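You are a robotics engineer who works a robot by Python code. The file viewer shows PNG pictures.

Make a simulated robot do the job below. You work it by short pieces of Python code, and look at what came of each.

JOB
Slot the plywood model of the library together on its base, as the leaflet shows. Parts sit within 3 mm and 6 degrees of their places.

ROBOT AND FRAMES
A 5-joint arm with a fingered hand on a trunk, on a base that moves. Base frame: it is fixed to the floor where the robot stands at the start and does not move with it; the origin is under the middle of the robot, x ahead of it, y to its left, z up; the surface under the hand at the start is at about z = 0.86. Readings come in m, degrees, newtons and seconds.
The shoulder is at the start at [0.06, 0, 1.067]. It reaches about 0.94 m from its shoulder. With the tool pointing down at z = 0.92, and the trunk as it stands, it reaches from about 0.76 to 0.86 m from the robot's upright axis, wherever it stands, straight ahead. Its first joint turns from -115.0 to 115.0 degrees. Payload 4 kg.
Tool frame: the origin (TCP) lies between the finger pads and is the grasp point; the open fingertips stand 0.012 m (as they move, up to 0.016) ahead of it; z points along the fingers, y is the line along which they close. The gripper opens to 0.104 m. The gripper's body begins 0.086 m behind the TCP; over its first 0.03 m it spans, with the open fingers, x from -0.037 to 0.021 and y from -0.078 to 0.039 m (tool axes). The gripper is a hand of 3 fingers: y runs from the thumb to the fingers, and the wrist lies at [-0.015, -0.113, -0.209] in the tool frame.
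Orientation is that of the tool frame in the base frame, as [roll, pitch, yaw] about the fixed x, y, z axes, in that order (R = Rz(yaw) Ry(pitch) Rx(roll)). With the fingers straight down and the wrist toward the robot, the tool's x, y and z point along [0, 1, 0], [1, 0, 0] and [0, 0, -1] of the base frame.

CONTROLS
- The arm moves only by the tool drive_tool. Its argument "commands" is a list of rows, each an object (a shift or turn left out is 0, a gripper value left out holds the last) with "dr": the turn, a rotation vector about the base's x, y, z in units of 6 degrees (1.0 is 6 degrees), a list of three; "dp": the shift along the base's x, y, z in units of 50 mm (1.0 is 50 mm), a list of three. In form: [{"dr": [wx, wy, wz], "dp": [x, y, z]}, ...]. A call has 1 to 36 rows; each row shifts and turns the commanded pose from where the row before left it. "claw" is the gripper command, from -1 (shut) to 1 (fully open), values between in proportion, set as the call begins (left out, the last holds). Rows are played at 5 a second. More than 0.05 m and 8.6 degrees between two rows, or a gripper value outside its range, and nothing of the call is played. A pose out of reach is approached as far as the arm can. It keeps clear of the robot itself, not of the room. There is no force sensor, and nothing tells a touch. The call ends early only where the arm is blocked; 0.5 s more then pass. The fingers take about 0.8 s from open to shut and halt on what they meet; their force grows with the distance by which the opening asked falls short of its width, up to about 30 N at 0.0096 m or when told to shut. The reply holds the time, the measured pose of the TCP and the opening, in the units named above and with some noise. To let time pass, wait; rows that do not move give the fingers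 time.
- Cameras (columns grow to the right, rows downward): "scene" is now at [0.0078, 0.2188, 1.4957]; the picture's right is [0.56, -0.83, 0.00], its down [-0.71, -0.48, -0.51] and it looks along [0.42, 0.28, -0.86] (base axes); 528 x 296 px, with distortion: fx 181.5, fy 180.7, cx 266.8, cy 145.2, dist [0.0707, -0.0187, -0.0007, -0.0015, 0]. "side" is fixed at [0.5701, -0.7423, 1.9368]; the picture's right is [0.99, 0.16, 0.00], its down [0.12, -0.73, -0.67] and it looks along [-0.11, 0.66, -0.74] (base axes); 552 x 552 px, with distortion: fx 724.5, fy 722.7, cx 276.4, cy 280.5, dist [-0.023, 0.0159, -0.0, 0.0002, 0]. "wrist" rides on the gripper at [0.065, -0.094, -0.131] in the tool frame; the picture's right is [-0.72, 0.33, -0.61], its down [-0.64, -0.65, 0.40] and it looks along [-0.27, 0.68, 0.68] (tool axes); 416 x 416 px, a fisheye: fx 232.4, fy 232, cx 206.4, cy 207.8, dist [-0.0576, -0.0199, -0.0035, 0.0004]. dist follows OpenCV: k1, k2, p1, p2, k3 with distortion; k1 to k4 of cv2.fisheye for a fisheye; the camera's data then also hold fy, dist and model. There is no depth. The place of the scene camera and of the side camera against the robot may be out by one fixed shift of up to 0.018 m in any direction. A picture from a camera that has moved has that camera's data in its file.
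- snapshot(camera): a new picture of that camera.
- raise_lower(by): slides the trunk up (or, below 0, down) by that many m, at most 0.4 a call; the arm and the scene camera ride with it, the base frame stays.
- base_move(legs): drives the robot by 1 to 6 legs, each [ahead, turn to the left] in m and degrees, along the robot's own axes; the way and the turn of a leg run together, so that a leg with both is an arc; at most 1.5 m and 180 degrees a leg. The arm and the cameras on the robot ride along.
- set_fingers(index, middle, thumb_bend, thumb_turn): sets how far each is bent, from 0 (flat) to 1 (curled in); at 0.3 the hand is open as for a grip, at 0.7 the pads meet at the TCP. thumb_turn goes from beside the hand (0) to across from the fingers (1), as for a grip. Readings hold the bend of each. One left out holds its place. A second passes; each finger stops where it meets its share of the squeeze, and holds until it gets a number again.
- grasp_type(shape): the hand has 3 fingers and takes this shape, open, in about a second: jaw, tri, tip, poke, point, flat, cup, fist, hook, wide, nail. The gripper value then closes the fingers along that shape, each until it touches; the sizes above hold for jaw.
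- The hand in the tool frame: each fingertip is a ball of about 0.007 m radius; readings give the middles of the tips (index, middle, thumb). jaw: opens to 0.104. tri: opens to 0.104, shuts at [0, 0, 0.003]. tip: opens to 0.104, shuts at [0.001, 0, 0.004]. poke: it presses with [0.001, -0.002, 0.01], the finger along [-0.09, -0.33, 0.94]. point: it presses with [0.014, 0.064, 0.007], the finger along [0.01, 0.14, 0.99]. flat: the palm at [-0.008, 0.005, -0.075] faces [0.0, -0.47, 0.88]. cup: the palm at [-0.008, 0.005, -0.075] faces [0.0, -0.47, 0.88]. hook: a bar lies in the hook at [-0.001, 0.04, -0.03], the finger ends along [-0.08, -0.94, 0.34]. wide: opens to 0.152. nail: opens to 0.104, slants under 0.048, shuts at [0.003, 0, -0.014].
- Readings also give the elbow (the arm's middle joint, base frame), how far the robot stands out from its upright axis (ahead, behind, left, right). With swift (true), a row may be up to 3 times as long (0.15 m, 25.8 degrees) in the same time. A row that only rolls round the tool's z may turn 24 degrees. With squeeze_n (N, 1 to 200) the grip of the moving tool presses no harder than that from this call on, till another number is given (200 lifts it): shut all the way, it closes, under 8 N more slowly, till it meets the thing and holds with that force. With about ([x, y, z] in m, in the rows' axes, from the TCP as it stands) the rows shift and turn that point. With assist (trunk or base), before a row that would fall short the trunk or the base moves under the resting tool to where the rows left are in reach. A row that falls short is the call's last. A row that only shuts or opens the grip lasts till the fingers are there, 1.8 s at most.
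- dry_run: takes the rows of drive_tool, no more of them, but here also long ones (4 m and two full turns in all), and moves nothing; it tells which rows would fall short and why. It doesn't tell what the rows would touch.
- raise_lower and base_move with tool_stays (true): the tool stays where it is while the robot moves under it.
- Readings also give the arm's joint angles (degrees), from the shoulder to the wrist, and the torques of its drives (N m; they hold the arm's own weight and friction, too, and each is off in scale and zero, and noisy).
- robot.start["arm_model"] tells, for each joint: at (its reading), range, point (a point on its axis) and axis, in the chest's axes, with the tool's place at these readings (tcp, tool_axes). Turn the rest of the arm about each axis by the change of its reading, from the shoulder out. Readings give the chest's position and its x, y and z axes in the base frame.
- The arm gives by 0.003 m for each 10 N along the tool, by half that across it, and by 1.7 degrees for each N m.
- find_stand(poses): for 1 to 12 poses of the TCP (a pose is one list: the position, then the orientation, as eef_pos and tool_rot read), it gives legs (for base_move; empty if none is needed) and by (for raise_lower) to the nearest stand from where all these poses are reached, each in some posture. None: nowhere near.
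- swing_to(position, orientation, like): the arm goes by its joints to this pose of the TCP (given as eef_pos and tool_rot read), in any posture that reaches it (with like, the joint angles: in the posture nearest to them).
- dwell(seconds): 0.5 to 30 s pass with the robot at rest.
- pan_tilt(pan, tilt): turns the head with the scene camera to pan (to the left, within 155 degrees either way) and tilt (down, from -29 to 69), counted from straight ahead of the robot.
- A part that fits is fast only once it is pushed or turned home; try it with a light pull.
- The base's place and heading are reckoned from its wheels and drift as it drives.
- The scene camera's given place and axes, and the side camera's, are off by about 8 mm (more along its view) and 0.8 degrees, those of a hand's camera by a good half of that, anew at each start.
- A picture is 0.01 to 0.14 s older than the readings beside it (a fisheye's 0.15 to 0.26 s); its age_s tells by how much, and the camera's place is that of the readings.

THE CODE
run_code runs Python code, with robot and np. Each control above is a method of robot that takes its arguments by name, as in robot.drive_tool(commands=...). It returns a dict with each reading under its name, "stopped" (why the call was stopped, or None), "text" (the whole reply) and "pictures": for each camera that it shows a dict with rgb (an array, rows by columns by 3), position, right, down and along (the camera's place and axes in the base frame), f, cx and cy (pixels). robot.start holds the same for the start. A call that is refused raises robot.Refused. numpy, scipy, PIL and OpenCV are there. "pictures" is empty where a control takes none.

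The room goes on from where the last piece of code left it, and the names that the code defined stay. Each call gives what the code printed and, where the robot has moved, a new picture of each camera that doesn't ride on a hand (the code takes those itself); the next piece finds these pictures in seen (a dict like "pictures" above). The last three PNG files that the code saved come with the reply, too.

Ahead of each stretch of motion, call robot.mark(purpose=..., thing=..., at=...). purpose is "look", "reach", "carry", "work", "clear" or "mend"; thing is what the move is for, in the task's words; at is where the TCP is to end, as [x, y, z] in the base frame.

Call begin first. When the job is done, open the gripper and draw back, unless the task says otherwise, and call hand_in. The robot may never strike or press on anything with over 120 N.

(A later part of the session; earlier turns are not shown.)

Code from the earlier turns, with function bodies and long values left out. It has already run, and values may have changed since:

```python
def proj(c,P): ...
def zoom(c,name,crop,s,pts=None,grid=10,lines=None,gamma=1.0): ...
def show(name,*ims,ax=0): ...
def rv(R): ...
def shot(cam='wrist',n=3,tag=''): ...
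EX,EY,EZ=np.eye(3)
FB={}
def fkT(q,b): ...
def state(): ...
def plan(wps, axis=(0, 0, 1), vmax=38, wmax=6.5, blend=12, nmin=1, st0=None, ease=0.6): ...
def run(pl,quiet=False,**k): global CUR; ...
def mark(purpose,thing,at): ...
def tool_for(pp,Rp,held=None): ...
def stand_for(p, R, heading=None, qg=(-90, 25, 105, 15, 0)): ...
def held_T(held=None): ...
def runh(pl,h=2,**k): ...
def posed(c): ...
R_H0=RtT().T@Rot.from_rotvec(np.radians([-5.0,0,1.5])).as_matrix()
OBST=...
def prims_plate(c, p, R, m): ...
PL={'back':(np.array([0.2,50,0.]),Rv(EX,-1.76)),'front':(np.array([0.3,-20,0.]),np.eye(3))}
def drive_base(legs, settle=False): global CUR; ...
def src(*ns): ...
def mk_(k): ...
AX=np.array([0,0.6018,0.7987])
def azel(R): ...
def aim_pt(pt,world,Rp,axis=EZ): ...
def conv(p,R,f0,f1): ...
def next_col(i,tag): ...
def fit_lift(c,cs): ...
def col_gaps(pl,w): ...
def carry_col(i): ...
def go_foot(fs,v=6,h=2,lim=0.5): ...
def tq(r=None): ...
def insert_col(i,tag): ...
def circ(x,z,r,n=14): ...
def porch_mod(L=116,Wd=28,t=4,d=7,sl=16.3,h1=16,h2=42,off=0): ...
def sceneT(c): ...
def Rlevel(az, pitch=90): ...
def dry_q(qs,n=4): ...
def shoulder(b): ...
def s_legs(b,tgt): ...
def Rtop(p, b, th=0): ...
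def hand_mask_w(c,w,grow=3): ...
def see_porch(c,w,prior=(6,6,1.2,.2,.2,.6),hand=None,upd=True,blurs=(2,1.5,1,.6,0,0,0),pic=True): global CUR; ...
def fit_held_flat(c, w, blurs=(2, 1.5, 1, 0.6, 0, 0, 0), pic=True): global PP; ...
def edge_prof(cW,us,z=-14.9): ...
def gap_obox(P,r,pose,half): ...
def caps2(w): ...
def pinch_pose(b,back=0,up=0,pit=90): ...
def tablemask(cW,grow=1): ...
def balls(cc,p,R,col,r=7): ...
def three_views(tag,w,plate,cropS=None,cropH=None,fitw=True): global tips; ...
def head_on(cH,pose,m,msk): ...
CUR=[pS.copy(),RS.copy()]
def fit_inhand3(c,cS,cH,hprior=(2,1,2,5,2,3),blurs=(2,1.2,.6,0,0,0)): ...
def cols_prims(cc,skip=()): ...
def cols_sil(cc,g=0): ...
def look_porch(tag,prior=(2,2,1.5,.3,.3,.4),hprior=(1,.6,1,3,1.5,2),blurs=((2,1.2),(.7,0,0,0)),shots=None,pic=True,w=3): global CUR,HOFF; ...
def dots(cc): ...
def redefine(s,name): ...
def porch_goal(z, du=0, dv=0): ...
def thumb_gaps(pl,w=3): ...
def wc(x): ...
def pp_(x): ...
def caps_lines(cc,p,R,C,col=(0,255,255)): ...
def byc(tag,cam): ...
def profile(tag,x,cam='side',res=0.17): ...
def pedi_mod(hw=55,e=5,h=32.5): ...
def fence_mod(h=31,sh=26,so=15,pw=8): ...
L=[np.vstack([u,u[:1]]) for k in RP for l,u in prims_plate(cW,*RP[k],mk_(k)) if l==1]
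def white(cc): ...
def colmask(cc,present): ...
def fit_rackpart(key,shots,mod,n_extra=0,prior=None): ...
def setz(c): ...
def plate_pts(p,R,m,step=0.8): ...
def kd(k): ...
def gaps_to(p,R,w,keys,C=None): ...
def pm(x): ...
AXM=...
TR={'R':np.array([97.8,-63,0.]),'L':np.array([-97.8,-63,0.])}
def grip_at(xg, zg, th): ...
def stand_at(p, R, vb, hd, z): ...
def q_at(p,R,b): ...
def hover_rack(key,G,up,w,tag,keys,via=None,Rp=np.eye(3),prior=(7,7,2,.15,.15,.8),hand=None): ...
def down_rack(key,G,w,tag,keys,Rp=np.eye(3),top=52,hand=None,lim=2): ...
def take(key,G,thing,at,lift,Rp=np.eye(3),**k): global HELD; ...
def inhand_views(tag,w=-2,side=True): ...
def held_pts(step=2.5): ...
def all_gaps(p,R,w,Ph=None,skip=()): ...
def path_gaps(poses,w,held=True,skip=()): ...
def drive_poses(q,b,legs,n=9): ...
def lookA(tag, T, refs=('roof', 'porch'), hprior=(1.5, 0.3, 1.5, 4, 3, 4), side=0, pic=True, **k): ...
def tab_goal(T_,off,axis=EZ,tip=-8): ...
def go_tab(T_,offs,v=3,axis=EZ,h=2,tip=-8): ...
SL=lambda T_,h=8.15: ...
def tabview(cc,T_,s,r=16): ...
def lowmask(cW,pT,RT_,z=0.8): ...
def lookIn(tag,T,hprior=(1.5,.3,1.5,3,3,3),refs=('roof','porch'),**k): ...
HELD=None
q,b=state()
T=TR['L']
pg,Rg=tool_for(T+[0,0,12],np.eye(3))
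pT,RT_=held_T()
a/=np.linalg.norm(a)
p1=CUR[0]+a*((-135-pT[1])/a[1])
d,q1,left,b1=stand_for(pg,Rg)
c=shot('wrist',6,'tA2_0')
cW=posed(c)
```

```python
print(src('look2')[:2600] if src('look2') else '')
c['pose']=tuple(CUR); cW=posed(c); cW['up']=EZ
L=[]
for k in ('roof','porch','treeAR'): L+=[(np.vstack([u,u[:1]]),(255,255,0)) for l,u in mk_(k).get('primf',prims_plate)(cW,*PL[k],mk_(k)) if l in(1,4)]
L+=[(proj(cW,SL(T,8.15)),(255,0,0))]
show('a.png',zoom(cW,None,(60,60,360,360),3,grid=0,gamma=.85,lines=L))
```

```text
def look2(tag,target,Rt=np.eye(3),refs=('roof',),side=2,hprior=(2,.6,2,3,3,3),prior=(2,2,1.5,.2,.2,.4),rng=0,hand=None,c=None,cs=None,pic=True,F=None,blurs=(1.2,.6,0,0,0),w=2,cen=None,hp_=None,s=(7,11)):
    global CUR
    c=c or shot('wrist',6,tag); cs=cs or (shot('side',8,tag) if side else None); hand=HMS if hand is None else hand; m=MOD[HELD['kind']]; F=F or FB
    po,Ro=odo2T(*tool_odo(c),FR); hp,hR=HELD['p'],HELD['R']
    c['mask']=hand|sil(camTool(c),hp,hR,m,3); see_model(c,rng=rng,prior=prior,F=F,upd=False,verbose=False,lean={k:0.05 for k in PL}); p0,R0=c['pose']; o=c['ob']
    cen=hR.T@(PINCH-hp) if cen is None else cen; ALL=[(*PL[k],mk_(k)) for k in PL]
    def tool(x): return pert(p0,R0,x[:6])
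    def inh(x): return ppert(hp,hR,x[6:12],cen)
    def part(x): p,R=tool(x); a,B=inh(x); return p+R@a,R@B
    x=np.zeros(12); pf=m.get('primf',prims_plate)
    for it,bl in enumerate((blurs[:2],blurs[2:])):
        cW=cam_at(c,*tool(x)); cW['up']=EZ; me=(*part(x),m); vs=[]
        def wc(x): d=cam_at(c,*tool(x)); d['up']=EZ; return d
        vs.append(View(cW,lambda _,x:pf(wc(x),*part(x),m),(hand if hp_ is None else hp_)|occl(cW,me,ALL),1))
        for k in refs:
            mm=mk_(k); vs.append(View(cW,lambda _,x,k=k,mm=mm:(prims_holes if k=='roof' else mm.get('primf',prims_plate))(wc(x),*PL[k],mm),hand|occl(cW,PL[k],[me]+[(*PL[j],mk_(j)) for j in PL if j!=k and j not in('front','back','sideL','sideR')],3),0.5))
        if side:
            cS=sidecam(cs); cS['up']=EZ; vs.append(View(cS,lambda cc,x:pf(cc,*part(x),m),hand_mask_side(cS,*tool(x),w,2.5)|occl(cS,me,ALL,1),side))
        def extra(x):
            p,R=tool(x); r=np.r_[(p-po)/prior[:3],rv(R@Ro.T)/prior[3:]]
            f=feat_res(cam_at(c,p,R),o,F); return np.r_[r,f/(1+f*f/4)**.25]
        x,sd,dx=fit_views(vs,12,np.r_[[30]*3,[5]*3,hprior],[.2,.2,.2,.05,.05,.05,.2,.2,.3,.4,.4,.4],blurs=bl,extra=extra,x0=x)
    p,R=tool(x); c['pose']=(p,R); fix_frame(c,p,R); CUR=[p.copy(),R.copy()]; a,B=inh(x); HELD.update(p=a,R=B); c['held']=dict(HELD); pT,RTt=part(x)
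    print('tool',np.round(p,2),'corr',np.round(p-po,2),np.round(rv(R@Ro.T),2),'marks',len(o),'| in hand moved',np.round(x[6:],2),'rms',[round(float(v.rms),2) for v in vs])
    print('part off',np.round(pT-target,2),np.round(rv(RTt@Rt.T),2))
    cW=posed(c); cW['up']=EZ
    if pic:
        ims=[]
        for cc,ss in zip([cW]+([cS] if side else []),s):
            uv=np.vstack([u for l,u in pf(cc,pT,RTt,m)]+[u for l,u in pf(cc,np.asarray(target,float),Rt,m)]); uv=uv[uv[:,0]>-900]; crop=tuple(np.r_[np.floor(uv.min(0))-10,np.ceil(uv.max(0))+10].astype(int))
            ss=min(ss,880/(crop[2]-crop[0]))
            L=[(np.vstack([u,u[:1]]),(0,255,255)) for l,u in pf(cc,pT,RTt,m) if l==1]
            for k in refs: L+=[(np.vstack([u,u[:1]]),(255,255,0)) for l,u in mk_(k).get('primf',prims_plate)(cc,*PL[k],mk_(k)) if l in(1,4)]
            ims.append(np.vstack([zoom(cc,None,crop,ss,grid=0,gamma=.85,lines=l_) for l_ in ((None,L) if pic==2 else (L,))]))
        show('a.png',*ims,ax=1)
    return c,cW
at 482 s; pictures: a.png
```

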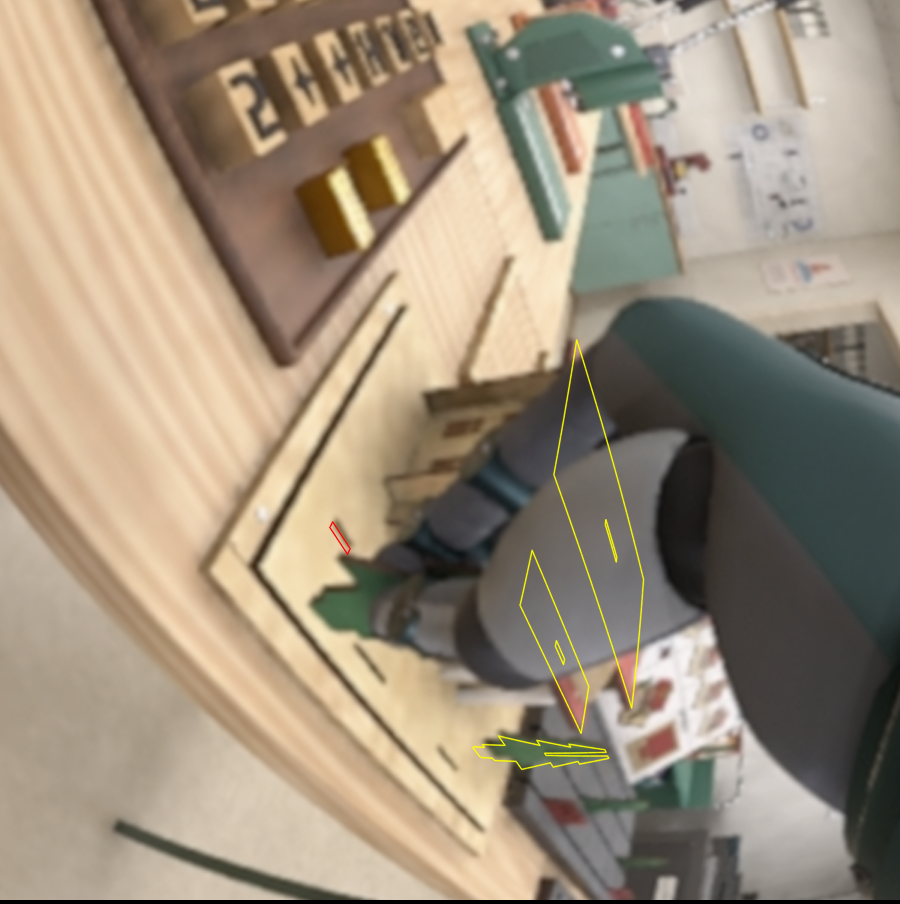

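```python
c,cW=lookA('tA2_1',T,hprior=(3,.3,2,4,3,5),blurs=(3,2.5,2,1.5,1,.6,0,0,0),rng=6,prior=(6,6,1.5,.2,.2,.7),side=0,refs=('treeAR',))
print(state())
pg,Rg=tool_for(T+[0,0,4],np.eye(3)); print(stand_for(pg,Rg))
```

```text
tool [-149.01 -134.24   80.43] corr [-0.12 -2.69  0.15] [-0.14 -0.03  0.21] marks 1 | in hand moved [ 2.78 -0.05 -1.41  0.89 -3.62  4.99] rms [0.75, 0.83]
part off [-38.09 -71.65  49.84] [-1.28 -2.12  5.13]
tab tip off [-37.78 -71.82  41.85] tips [[-13.5, 7.0, 21.9], [1.8, 4.9, 29.0], [-10.2, -5.5, 23.1]]
(array([-62.08085222,  -6.64223685, 138.85057381,  -1.24136683,
       -37.05517144]), array([-4.25854000e+02, -5.15408659e+02, -4.76943918e-01,  1.31975246e+02]))
(np.float64(-28.90384350870558), array([-59.08840192,  13.39951341, 124.01241992,  -6.50238275,
       -33.78276311]), np.float64(-0.0005097734369248853), array([-4.54756842e+02, -5.15168059e+02, -4.76943918e-01,  1.31975246e+02]))
at 482 s; pictures: a.png
```

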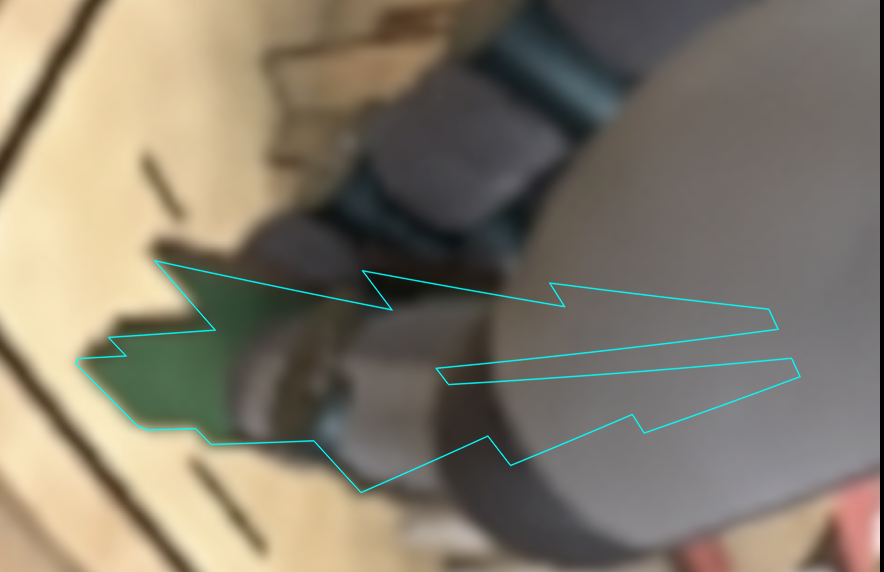

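```python
H_old=dict(kind='treeA',p=np.array([5.30642681,-5.09938719,29.99224347]),R=np.array([[-0.87842459,0.05162101,-0.47508473],[-0.00953051,0.99205855,0.12541531],[0.47778594,0.1146957,-0.87095666]]),box=HELD['box'])
H_new=dict(HELD); HELD=dict(H_old)
c,cW=lookA('tA2_2',T,hprior=(3,.3,2,4,3,5),blurs=(2,1.5,1,.6,0,0,0),rng=3,prior=(4,4,1.5,.2,.2,.7),side=2,refs=('treeAR',))
cs=byc('tA2_2','side') if 'byc' in globals() else None
```

```text
tool [-151.91 -136.64   81.76] corr [-2.9  -2.4   1.44] [-0.   -0.04  0.21] marks 1 | in hand moved [ 3.89  0.13 -2.13  2.46 -2.53  3.05] rms [0.81, 0.79, 1.12]
part off [-40.3 -73.4  50.3] [ 0.41 -1.09  3.37]
tab tip off [-40.15 -73.33  42.3 ] tips [[-14.8, 6.6, 22.3], [0.4, 5.3, 29.8], [-11.1, -5.7, 24.0]]
at 482 s; pictures: a.png
```

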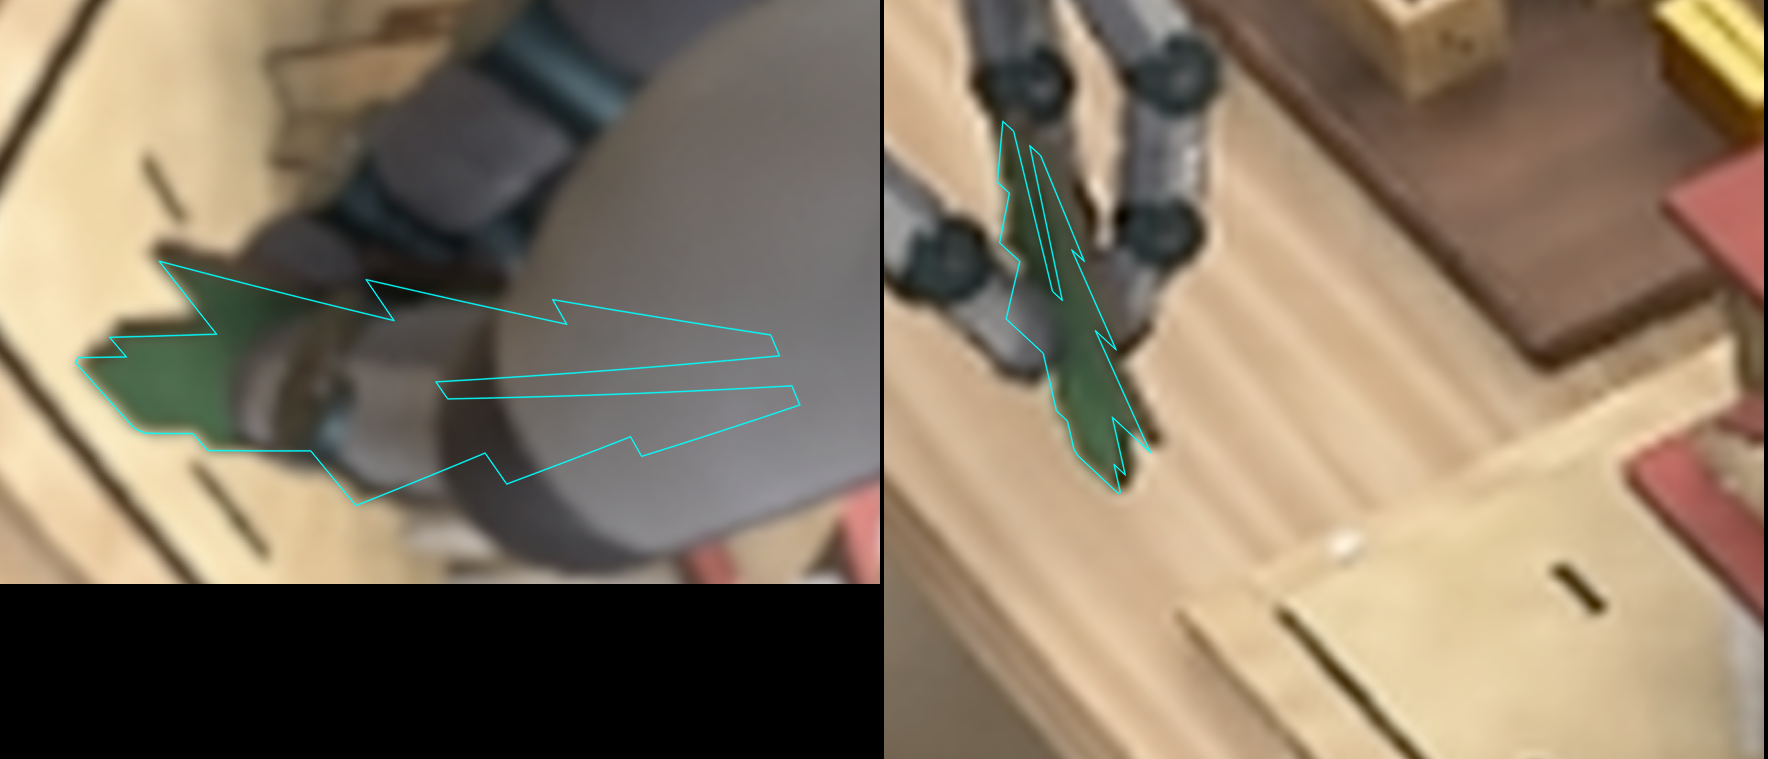

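```python
print(AXM, state())
pg,Rg=tool_for(T+[0,0,4],np.eye(3)); print(stand_for(pg,Rg))
for ax in (EZ,AXM):
    p,R,left=tab_goal(T,(0,-0.6,5),ax); print(np.round(p,1),round(left,2),np.round(rv(R@HELD['R']),2),all_gaps(p,R,-2,held_pts(),skip=('base',)))
print(FB if len(str(FB))<1500 else type(FB))
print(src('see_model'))
```

```text
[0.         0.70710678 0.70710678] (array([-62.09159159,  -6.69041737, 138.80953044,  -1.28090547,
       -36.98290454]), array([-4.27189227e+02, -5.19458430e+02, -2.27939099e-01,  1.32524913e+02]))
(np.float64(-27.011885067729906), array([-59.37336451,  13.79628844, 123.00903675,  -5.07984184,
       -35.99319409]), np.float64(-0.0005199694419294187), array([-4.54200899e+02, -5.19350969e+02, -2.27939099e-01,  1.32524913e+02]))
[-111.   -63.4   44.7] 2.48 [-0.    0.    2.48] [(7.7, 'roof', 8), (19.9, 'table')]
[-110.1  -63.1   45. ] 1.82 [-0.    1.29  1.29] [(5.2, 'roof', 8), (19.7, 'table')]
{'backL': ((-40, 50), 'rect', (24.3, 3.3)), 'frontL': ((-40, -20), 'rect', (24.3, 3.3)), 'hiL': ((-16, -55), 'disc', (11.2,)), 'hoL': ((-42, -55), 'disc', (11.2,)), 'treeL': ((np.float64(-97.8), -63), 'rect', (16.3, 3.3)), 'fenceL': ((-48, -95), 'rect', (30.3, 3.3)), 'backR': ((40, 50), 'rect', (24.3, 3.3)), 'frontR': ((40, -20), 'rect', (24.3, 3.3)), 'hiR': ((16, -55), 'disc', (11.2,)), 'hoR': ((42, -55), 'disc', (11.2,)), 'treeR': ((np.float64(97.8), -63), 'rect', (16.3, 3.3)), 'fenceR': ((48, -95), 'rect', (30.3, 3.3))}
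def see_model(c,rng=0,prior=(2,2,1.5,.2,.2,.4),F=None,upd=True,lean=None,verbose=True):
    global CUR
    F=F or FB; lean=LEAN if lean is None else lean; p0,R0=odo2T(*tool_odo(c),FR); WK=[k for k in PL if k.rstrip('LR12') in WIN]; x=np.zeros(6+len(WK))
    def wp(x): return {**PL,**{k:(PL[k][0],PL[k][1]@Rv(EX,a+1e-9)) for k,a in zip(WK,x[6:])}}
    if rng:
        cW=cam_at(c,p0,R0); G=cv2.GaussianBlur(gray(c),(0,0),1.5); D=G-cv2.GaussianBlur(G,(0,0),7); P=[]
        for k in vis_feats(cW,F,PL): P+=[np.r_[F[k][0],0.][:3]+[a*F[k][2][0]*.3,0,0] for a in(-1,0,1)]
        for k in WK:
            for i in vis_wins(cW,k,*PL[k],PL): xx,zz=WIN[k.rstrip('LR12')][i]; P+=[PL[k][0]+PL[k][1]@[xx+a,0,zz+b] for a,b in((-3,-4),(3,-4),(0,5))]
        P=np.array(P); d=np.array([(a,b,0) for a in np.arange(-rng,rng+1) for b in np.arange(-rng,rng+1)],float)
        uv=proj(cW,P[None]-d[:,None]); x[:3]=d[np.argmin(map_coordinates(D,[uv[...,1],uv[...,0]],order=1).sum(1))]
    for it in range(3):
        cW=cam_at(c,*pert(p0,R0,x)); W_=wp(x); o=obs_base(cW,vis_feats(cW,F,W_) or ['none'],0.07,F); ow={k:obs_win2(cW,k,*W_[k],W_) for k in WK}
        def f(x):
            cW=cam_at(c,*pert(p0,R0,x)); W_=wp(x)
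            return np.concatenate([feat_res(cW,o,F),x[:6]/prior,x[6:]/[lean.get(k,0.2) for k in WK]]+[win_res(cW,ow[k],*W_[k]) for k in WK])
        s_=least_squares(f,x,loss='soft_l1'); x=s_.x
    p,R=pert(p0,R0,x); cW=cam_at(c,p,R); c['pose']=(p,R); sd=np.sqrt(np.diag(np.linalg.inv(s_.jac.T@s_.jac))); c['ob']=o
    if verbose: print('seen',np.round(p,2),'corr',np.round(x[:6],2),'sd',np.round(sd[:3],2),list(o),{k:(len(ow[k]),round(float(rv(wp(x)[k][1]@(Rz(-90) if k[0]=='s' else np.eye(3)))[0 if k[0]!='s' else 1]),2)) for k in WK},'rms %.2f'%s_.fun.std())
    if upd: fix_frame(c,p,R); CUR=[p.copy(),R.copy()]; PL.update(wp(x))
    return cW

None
at 482 s; pictures: none, as the robot has not moved
```

```python
drive_base([[-0.025,0]])
p,R,left=tab_goal(T,(0,-0.8,7),AXM); print(left)
pl=plan([(p+[-6,-12,12],R,18),(p,R,9)],axis=AXM,ease=0.4,blend=8); print(path_gaps(pl['poses'],-2,skip=('base',)))
assert path_gaps(pl['poses'],-2,skip=('base',))[0][0]>4
runh(pl,2)
c,cW=lookA('tA2_3',T,hprior=(2,.3,1.5,3,2,3),blurs=(2,1.5,1,.6,0,0,0),rng=4,prior=(4,4,1.5,.2,.2,.5),side=2,refs=('treeAR',))
show('b.png',tabview(cW,T,12,r=20))
```

```text
by legs [-176.9 -136.5   81.8] by wheels [-177.8 -135.4   80.5] heading diff 0.24
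0.16366535953943695
[(5.8, 'roof', 7), (21.9, 'table')]
aim [-110.9  -63.1   46.7] left -0.00 rows 11
t 485.5 eef [-111.3  -62.7   46.8] [174.7, 26.0, 127.4] open 0.0001 q [-59.4, 12.2, 122.7, -3.2, -36.0] tq [-0.64, -15.85, -7.21, -0.77, 0.1] base [-0.3561, 0.2512, -48.0] chestz 1.0008
tool [-110.1   -60.61   46.8 ] corr [ 1.41  2.27 -0.38] [-0.06  0.11  0.18] marks 2 | in hand moved [-1.86 -0.01  1.12 -3.12 -1.06 -1.94] rms [0.81, 0.81, 1.01]
part off [-0.57  0.15 16.42] [-3.13 -0.99 -1.58]
tab tip off [-0.43 -0.29  8.44] tips [[-13.2, 6.6, 21.6], [2.2, 5.3, 28.7], [-9.1, -5.7, 22.5]]
at 486 s; pictures: scene, side, a.png, b.png
```

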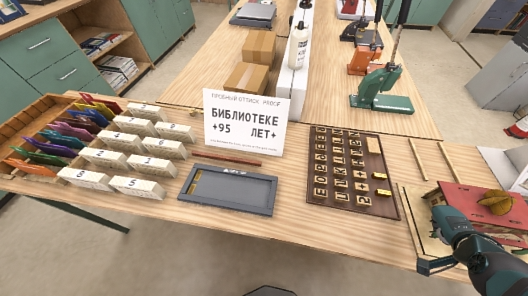

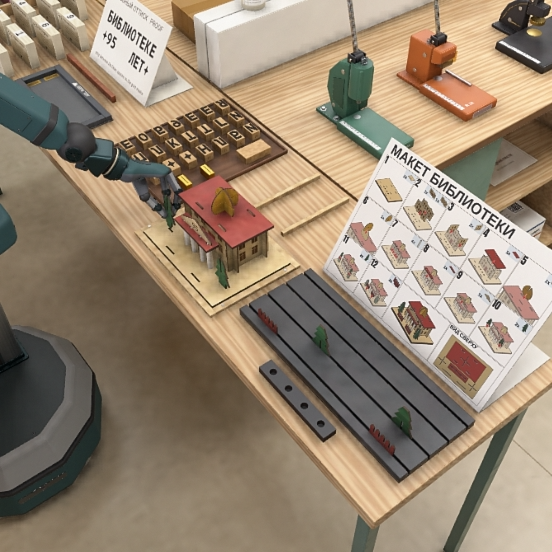

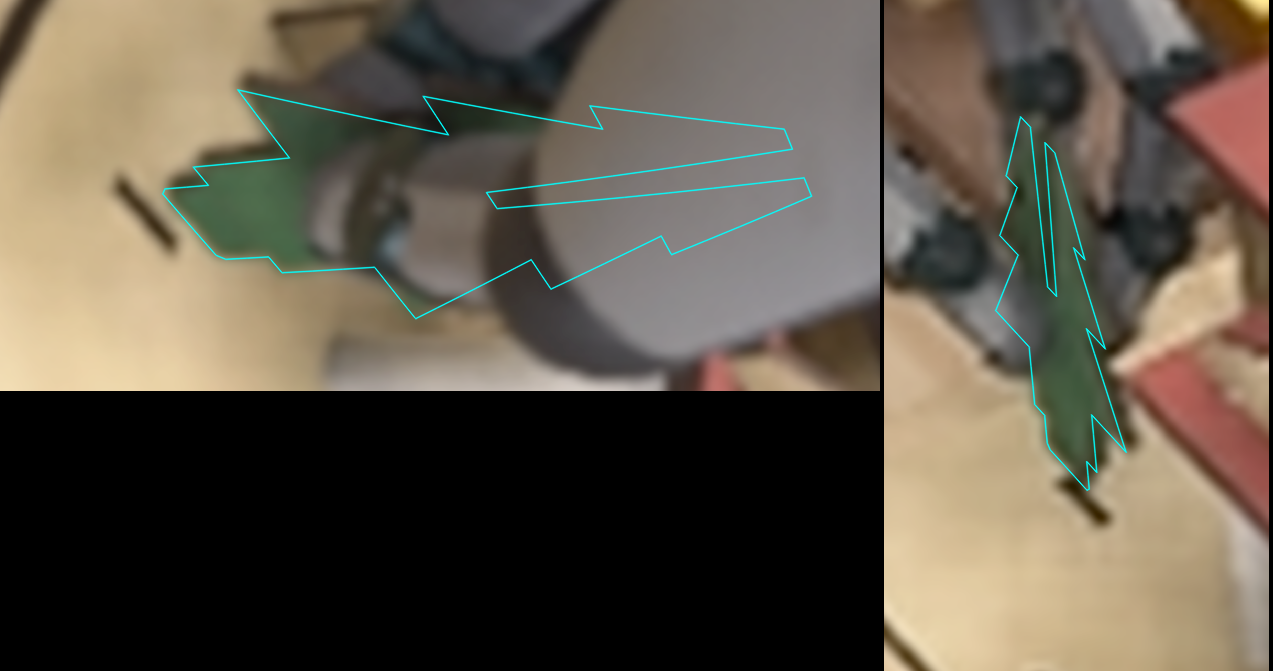

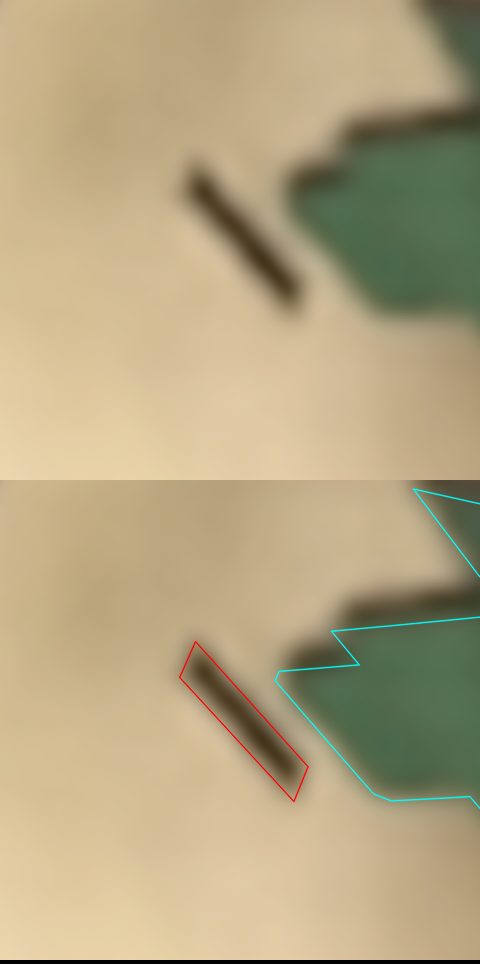

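```python
for i in range(2):
    c,cW=lookA('tA2_4%d'%i,T,hprior=(2,.3,1.5,3,2,3),blurs=(1.5,1,.6,0,0,0),rng=0,prior=(2,2,1.5,.2,.2,.4),side=2,refs=('treeAR',),pic=(i==1))
print(np.round(rv(HELD['R']@H_old['R'].T),1), np.round(HELD['R'][:,1],3), np.round(R_H0[:,1],3))
```

```text
tool [-110.4   -60.71   46.84] corr [-0.31 -0.1  -0.24] [-0.25  0.1   0.08] marks 2 | in hand moved [ 0.11 -0.04 -0.15  0.27 -0.24 -0.2 ] rms [0.77, 0.82, 1.07]
part off [-0.65  0.13 16.34] [-3.05 -1.25 -1.69]
tab tip off [-0.48 -0.3   8.35] tips [[-13.3, 6.4, 21.8], [2.1, 5.3, 28.8], [-9.2, -5.8, 22.7]]
tool [-110.99  -60.96   47.39] corr [-0.59 -0.25  0.39] [-0.14  0.16 -0.01] marks 2 | in hand moved [ 0.69  0.42 -0.57  0.27  0.22 -0.37] rms [0.76, 0.83, 1.01]
part off [-0.64  0.41 16.27] [-2.67 -0.99 -2.07]
tab tip off [-0.51  0.03  8.28] tips [[-14.1, 5.9, 22.3], [1.3, 4.9, 29.4], [-9.8, -6.3, 23.3]]
[-0.4 -3.6 -0.8] [0.059 0.992 0.111] [0.026 0.996 0.087]
at 486 s; pictures: a.png
```

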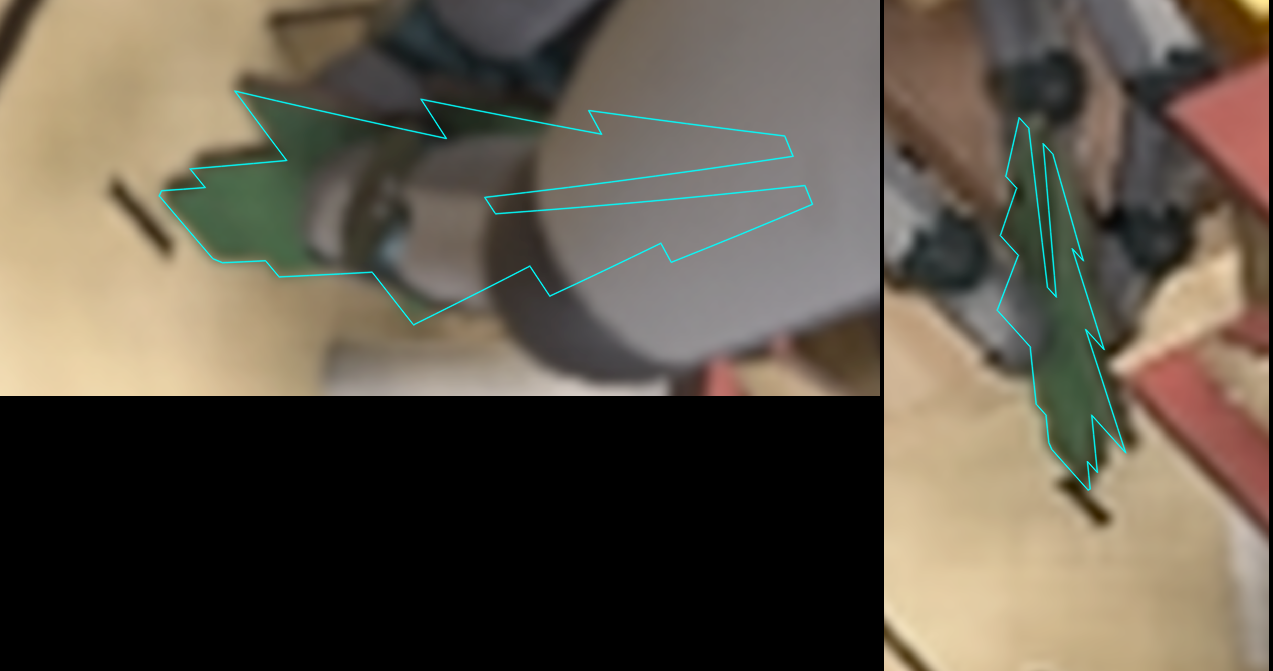

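```python
p,R,left=tab_goal(T,(0,-0.3,2.6),AXM); print(left,np.round(rv(R@HELD['R']),2),all_gaps(p,R,-2,held_pts(),skip=('base',)))
p,R,left=tab_goal(T,(0,0,-8),AXM); print(left,np.round(rv(R@HELD['R']),2),all_gaps(p,R,-2,held_pts(),skip=('base',)))
go_tab(T,[(0,-0.3,2.6)],axis=AXM)
c,cW=lookA('tA2_5',T,hprior=(1,.3,1,2,2,2),blurs=(1.5,1,.6,0,0,0),rng=0,prior=(2,2,1.5,.2,.2,.4),side=2,refs=('treeAR',))
show('b.png',tabview(cW,T,12,r=20)); print(tq())
```

```text
-3.293333099826704 [ 0.   -2.33 -2.33] [(7.7, 'roof', 8), (17.2, 'table')]
-3.280899415590042 [ 0.   -2.32 -2.32] [(11.8, 'roof', 8), (6.6, 'table')]
aim [-111.4  -63.    41.4] left -0.00 rows 5
t 486.6 eef [-111.5  -63.    41.1] [171.7, 27.0, 125.8] open 0.0001 q [-59.4, 12.2, 125.6, -9.0, -35.7] tq [-0.26, -14.74, -7.25, -0.78, 0.13] base [-0.3561, 0.2512, -48.0] chestz 1.0008
tool [-111.66  -63.51   40.89] corr [-0.38 -0.21  0.01] [ 0.04  0.13 -0.03] marks 2 | in hand moved [-0.32  0.2   0.12 -0.94  1.4   0.36] rms [0.88, 0.94, 0.81]
part off [-1.58 -1.27  9.88] [-0.81 -0.75 -2.12]
tab tip off [-1.48 -1.38  1.89] tips [[-13.6, 6.2, 22.2], [1.6, 5.0, 29.6], [-9.5, -6.1, 23.1]]
[ -0.26 -14.74  -7.25  -0.78   0.13]
at 487 s; pictures: scene, side, a.png, b.png
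```

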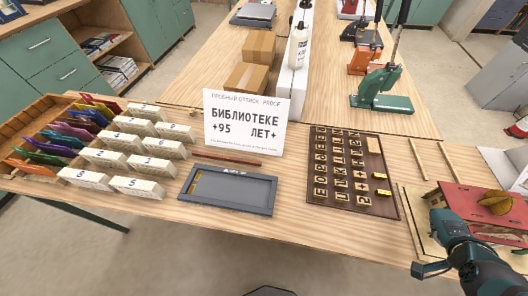

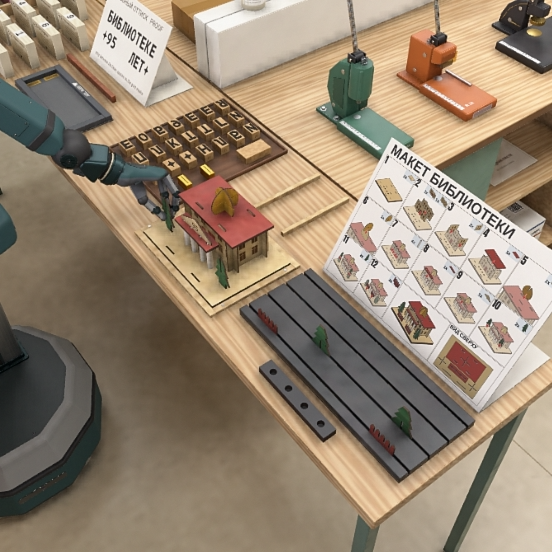

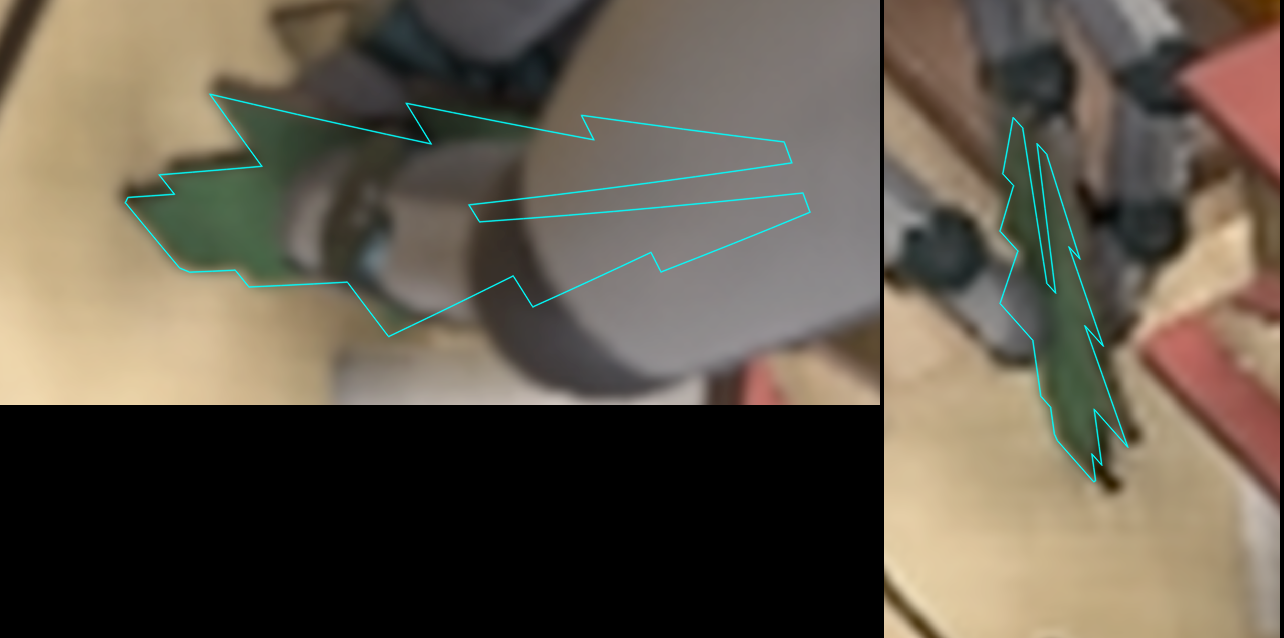

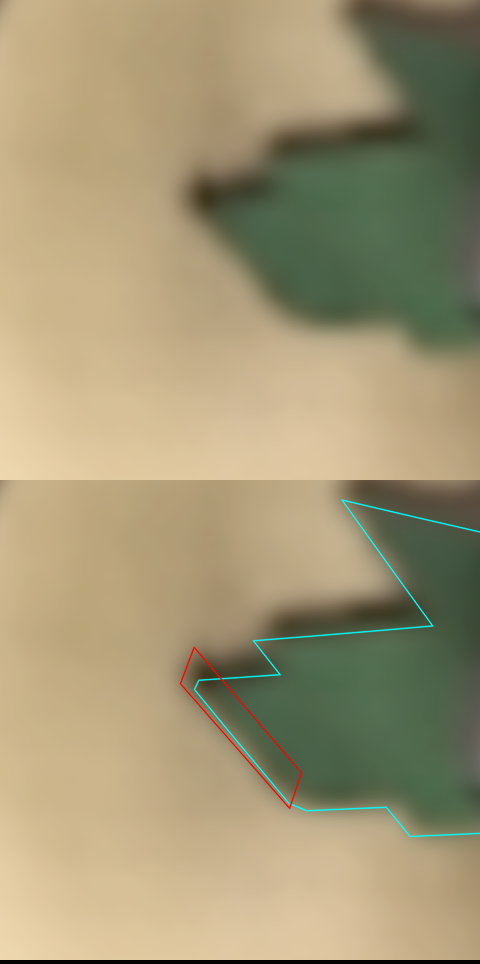

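```python
AXN=np.array([0,0.92,0.39]); AXN/=np.linalg.norm(AXN)
p,R,left=tab_goal(T,(0,0,2),AXN); print(left,np.round(rv(R@HELD['R']),2))
go_tab(T,[(0,0.0,2.2)],axis=AXN)
c,cW=lookA('tA2_6',T,hprior=(.6,.3,.6,1.5,1.5,1.5),blurs=(1.5,1,.6,0,0,0),rng=0,prior=(1,1,1,.2,.2,.3),side=2,refs=('treeAR',))
show('b.png',tabview(cW,T,12,r=20)); print(tq())
```

```text
-2.8007063229164295 [ 0.   -2.58 -1.09]
aim [-111.4  -62.9   40.8] left -0.00 rows 3
t 487.3 eef [-111.3  -62.8   40.6] [170.7, 28.8, 126.4] open 0.0001 q [-59.5, 12.2, 126.7, -11.7, -37.2] tq [-0.26, -14.53, -7.3, -0.7, 0.12] base [-0.3561, 0.2512, -48.0] chestz 1.0008
tool [-111.34  -62.7    40.42] corr [ 0.11 -0.1  -0.34] [-0.18  0.09 -0.04] marks 2 | in hand moved [-0.24  0.07  0.29 -0.25 -0.42  0.38] rms [0.95, 0.86, 0.93]
part off [-0.28 -0.09 10.2 ] [-0.45 -3.11 -0.74]
tab tip off [ 0.15 -0.15  2.21] tips [[-13.4, 6.4, 21.9], [1.9, 5.0, 29.3], [-9.3, -5.9, 22.8]]
[ -0.26 -14.53  -7.3   -0.7    0.12]
at 487 s; pictures: scene, side, a.png, b.png
```

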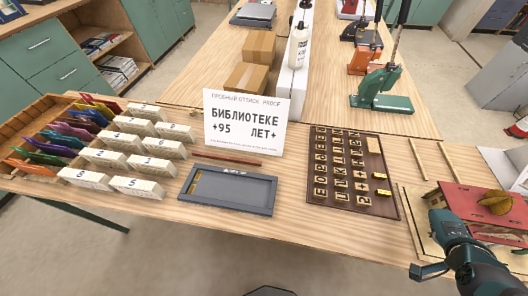

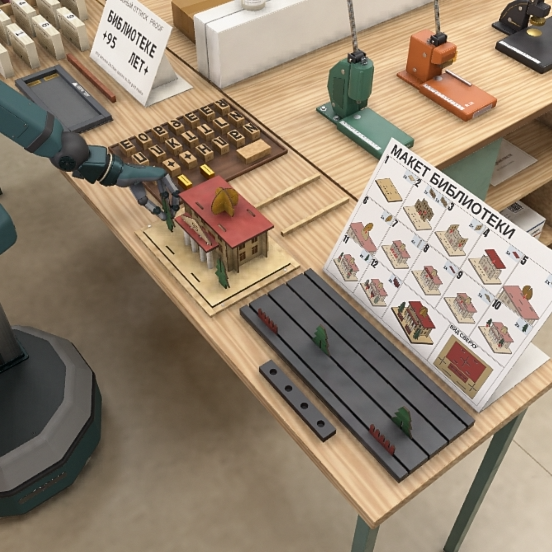

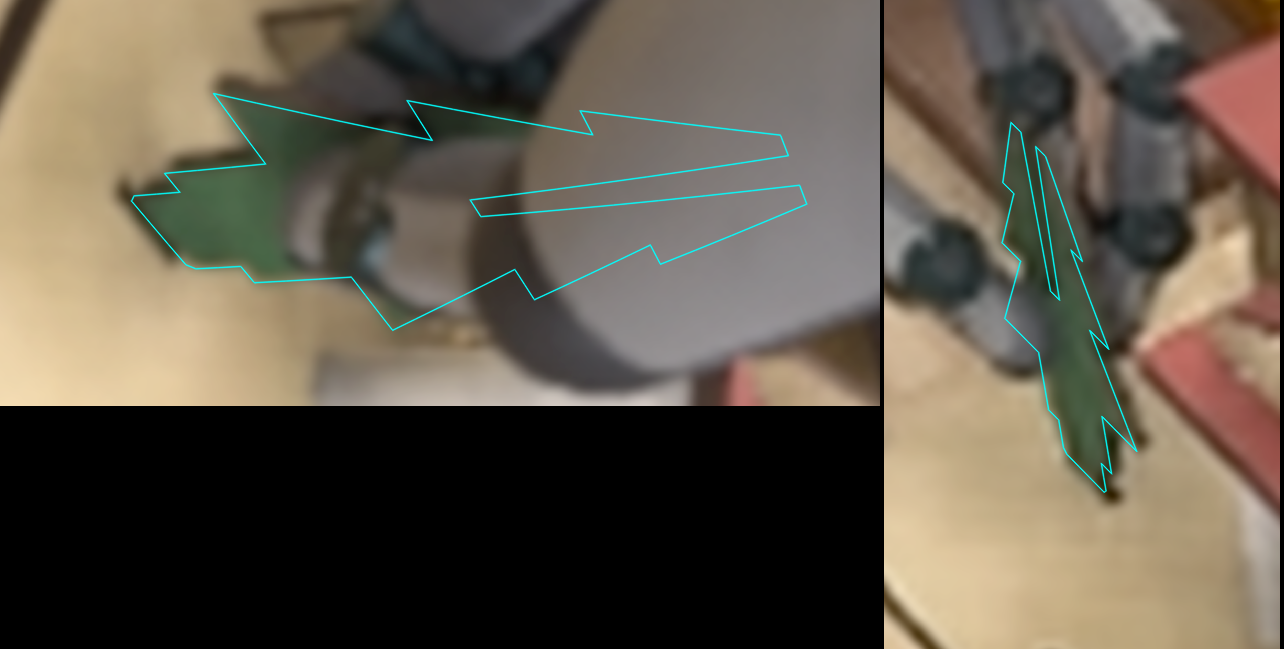

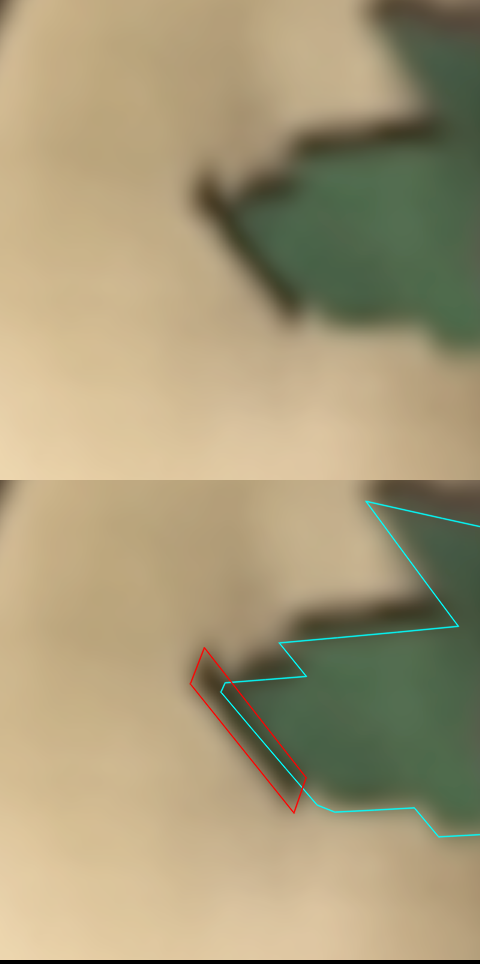

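```python
mark('work','tree',CUR[0]-[0,0,10]); t0=tq().copy()
go_tab(T,[(0,0,-0.5),(0,0,-4)],axis=AXN,v=2.5); print(tq()-t0)
c,cW=lookIn('tA2_7',T,refs=('treeAR',),blurs=(1.5,1,.6,0,0,0),prior=(1,1,1,.2,.2,.3))
pT,RT_=held_T(); print(pT+RT_@[0,0,-8]-T)
show('b.png',tabview(cW,T,12,r=20))
```

```text
aim [-111.3  -62.8   34.3] left -0.00 rows 5
t 488.5 eef [-110.3  -64.    34.4] [170.1, 28.7, 125.7] open 0.0001 q [-59.4, 13.0, 127.2, -13.4, -36.7] tq [-0.33, -14.44, -7.22, -0.77, 0.08] base [-0.3561, 0.2512, -48.0] chestz 1.0008
[-0.07  0.09  0.08 -0.07 -0.04]
tool [-111.15  -63.23   34.51] corr [-0.28  0.32 -0.24] [-0.06  0.09  0.  ] marks 2 | in hand moved [ 0.44  0.04 -0.28  2.92 -0.92  0.06] rms [0.76, 0.89]
part off [0.69 0.88 4.19] [ 3.05 -3.93 -1.  ]
[ 1.23678922  1.29852007 -3.77711683]
at 489 s; pictures: scene, side, a.png, b.png
```

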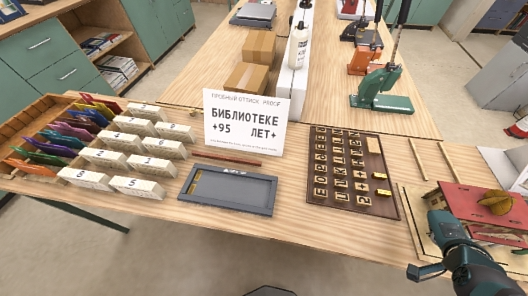

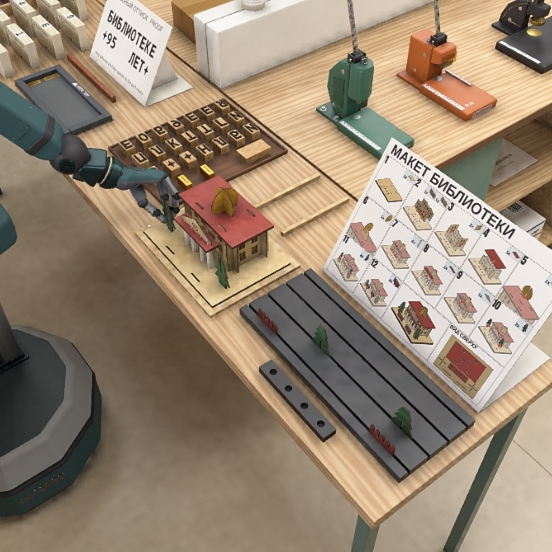

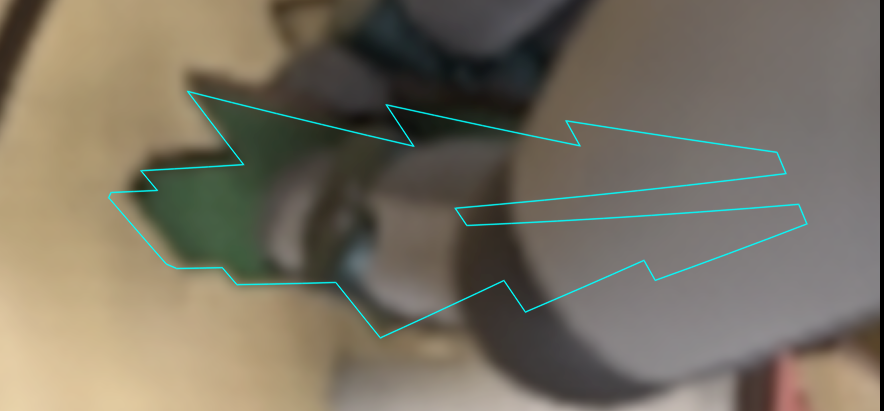

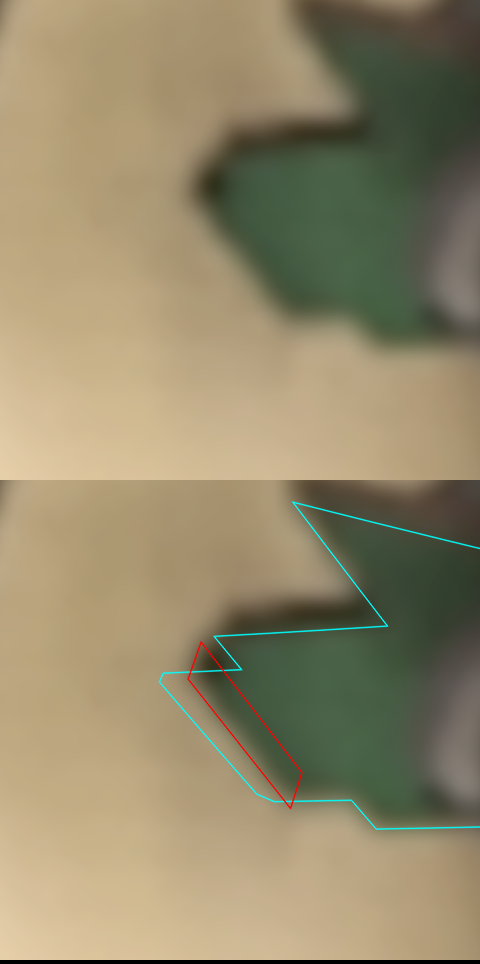

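```python
HELD=dict(byc('tA2_6','wrist')['held']) if 'held' in byc('tA2_6','wrist') else HELD
print(held_T())
AXP=np.array([0,0.5,0.87]); AXP/=np.linalg.norm(AXP)
p,R,left=aim_pt([0,0,0],T+[0,0,-3.0],np.eye(3),AXP); print(left,np.round(p-CUR[0],2),np.round(rv(R@HELD['R']),2))
t0=tq().copy(); pl=plan([(p,R,2.0)],axis=AXP,ease=0.2); runh(pl,2); print(tq()-t0)
c,cW=lookIn('tA2_8',T,refs=('treeAR',),hprior=(1.5,.3,2,1,3,2),blurs=(2,1.5,1,.6,0,0,0),prior=(1,1,1.5,.2,.2,.3))
show('b.png',tabview(cW,T,12,r=20))
```

```text
(array([-97.96509679, -63.38235412,   4.25682912]), array([[ 0.99845244,  0.01976598, -0.05198108],
       [-0.01989554,  0.99980011, -0.0019762 ],
       [ 0.05193162,  0.00300733,  0.99864612]]))
-2.7080692218701965 [ 1.04  0.7  -6.89] [-0.   -1.35 -2.35]
aim [-110.1  -62.5   27.6] left 0.00 rows 6
t 489.8 eef [-110.6  -62.7   29.8] [170.2, 26.9, 124.3] open 0.0001 q [-59.2, 13.8, 126.4, -12.5, -34.8] tq [-0.31, -12.6, -4.71, -0.08, 0.14] base [-0.3561, 0.2512, -48.0] chestz 0.9996
[0.02 1.84 2.51 0.69 0.06]
tool [-110.06  -62.17   29.81] corr [0.71 0.24 0.45] [-0.09  0.1   0.11] marks 2 | in hand moved [0.85 0.   0.18 0.38 1.21 0.23] rms [0.82, 0.83]
part off [ 0.3   0.59 -0.82] [ 0.52  0.01 -2.19]
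at 490 s; pictures: scene, side, a.png, b.png
```

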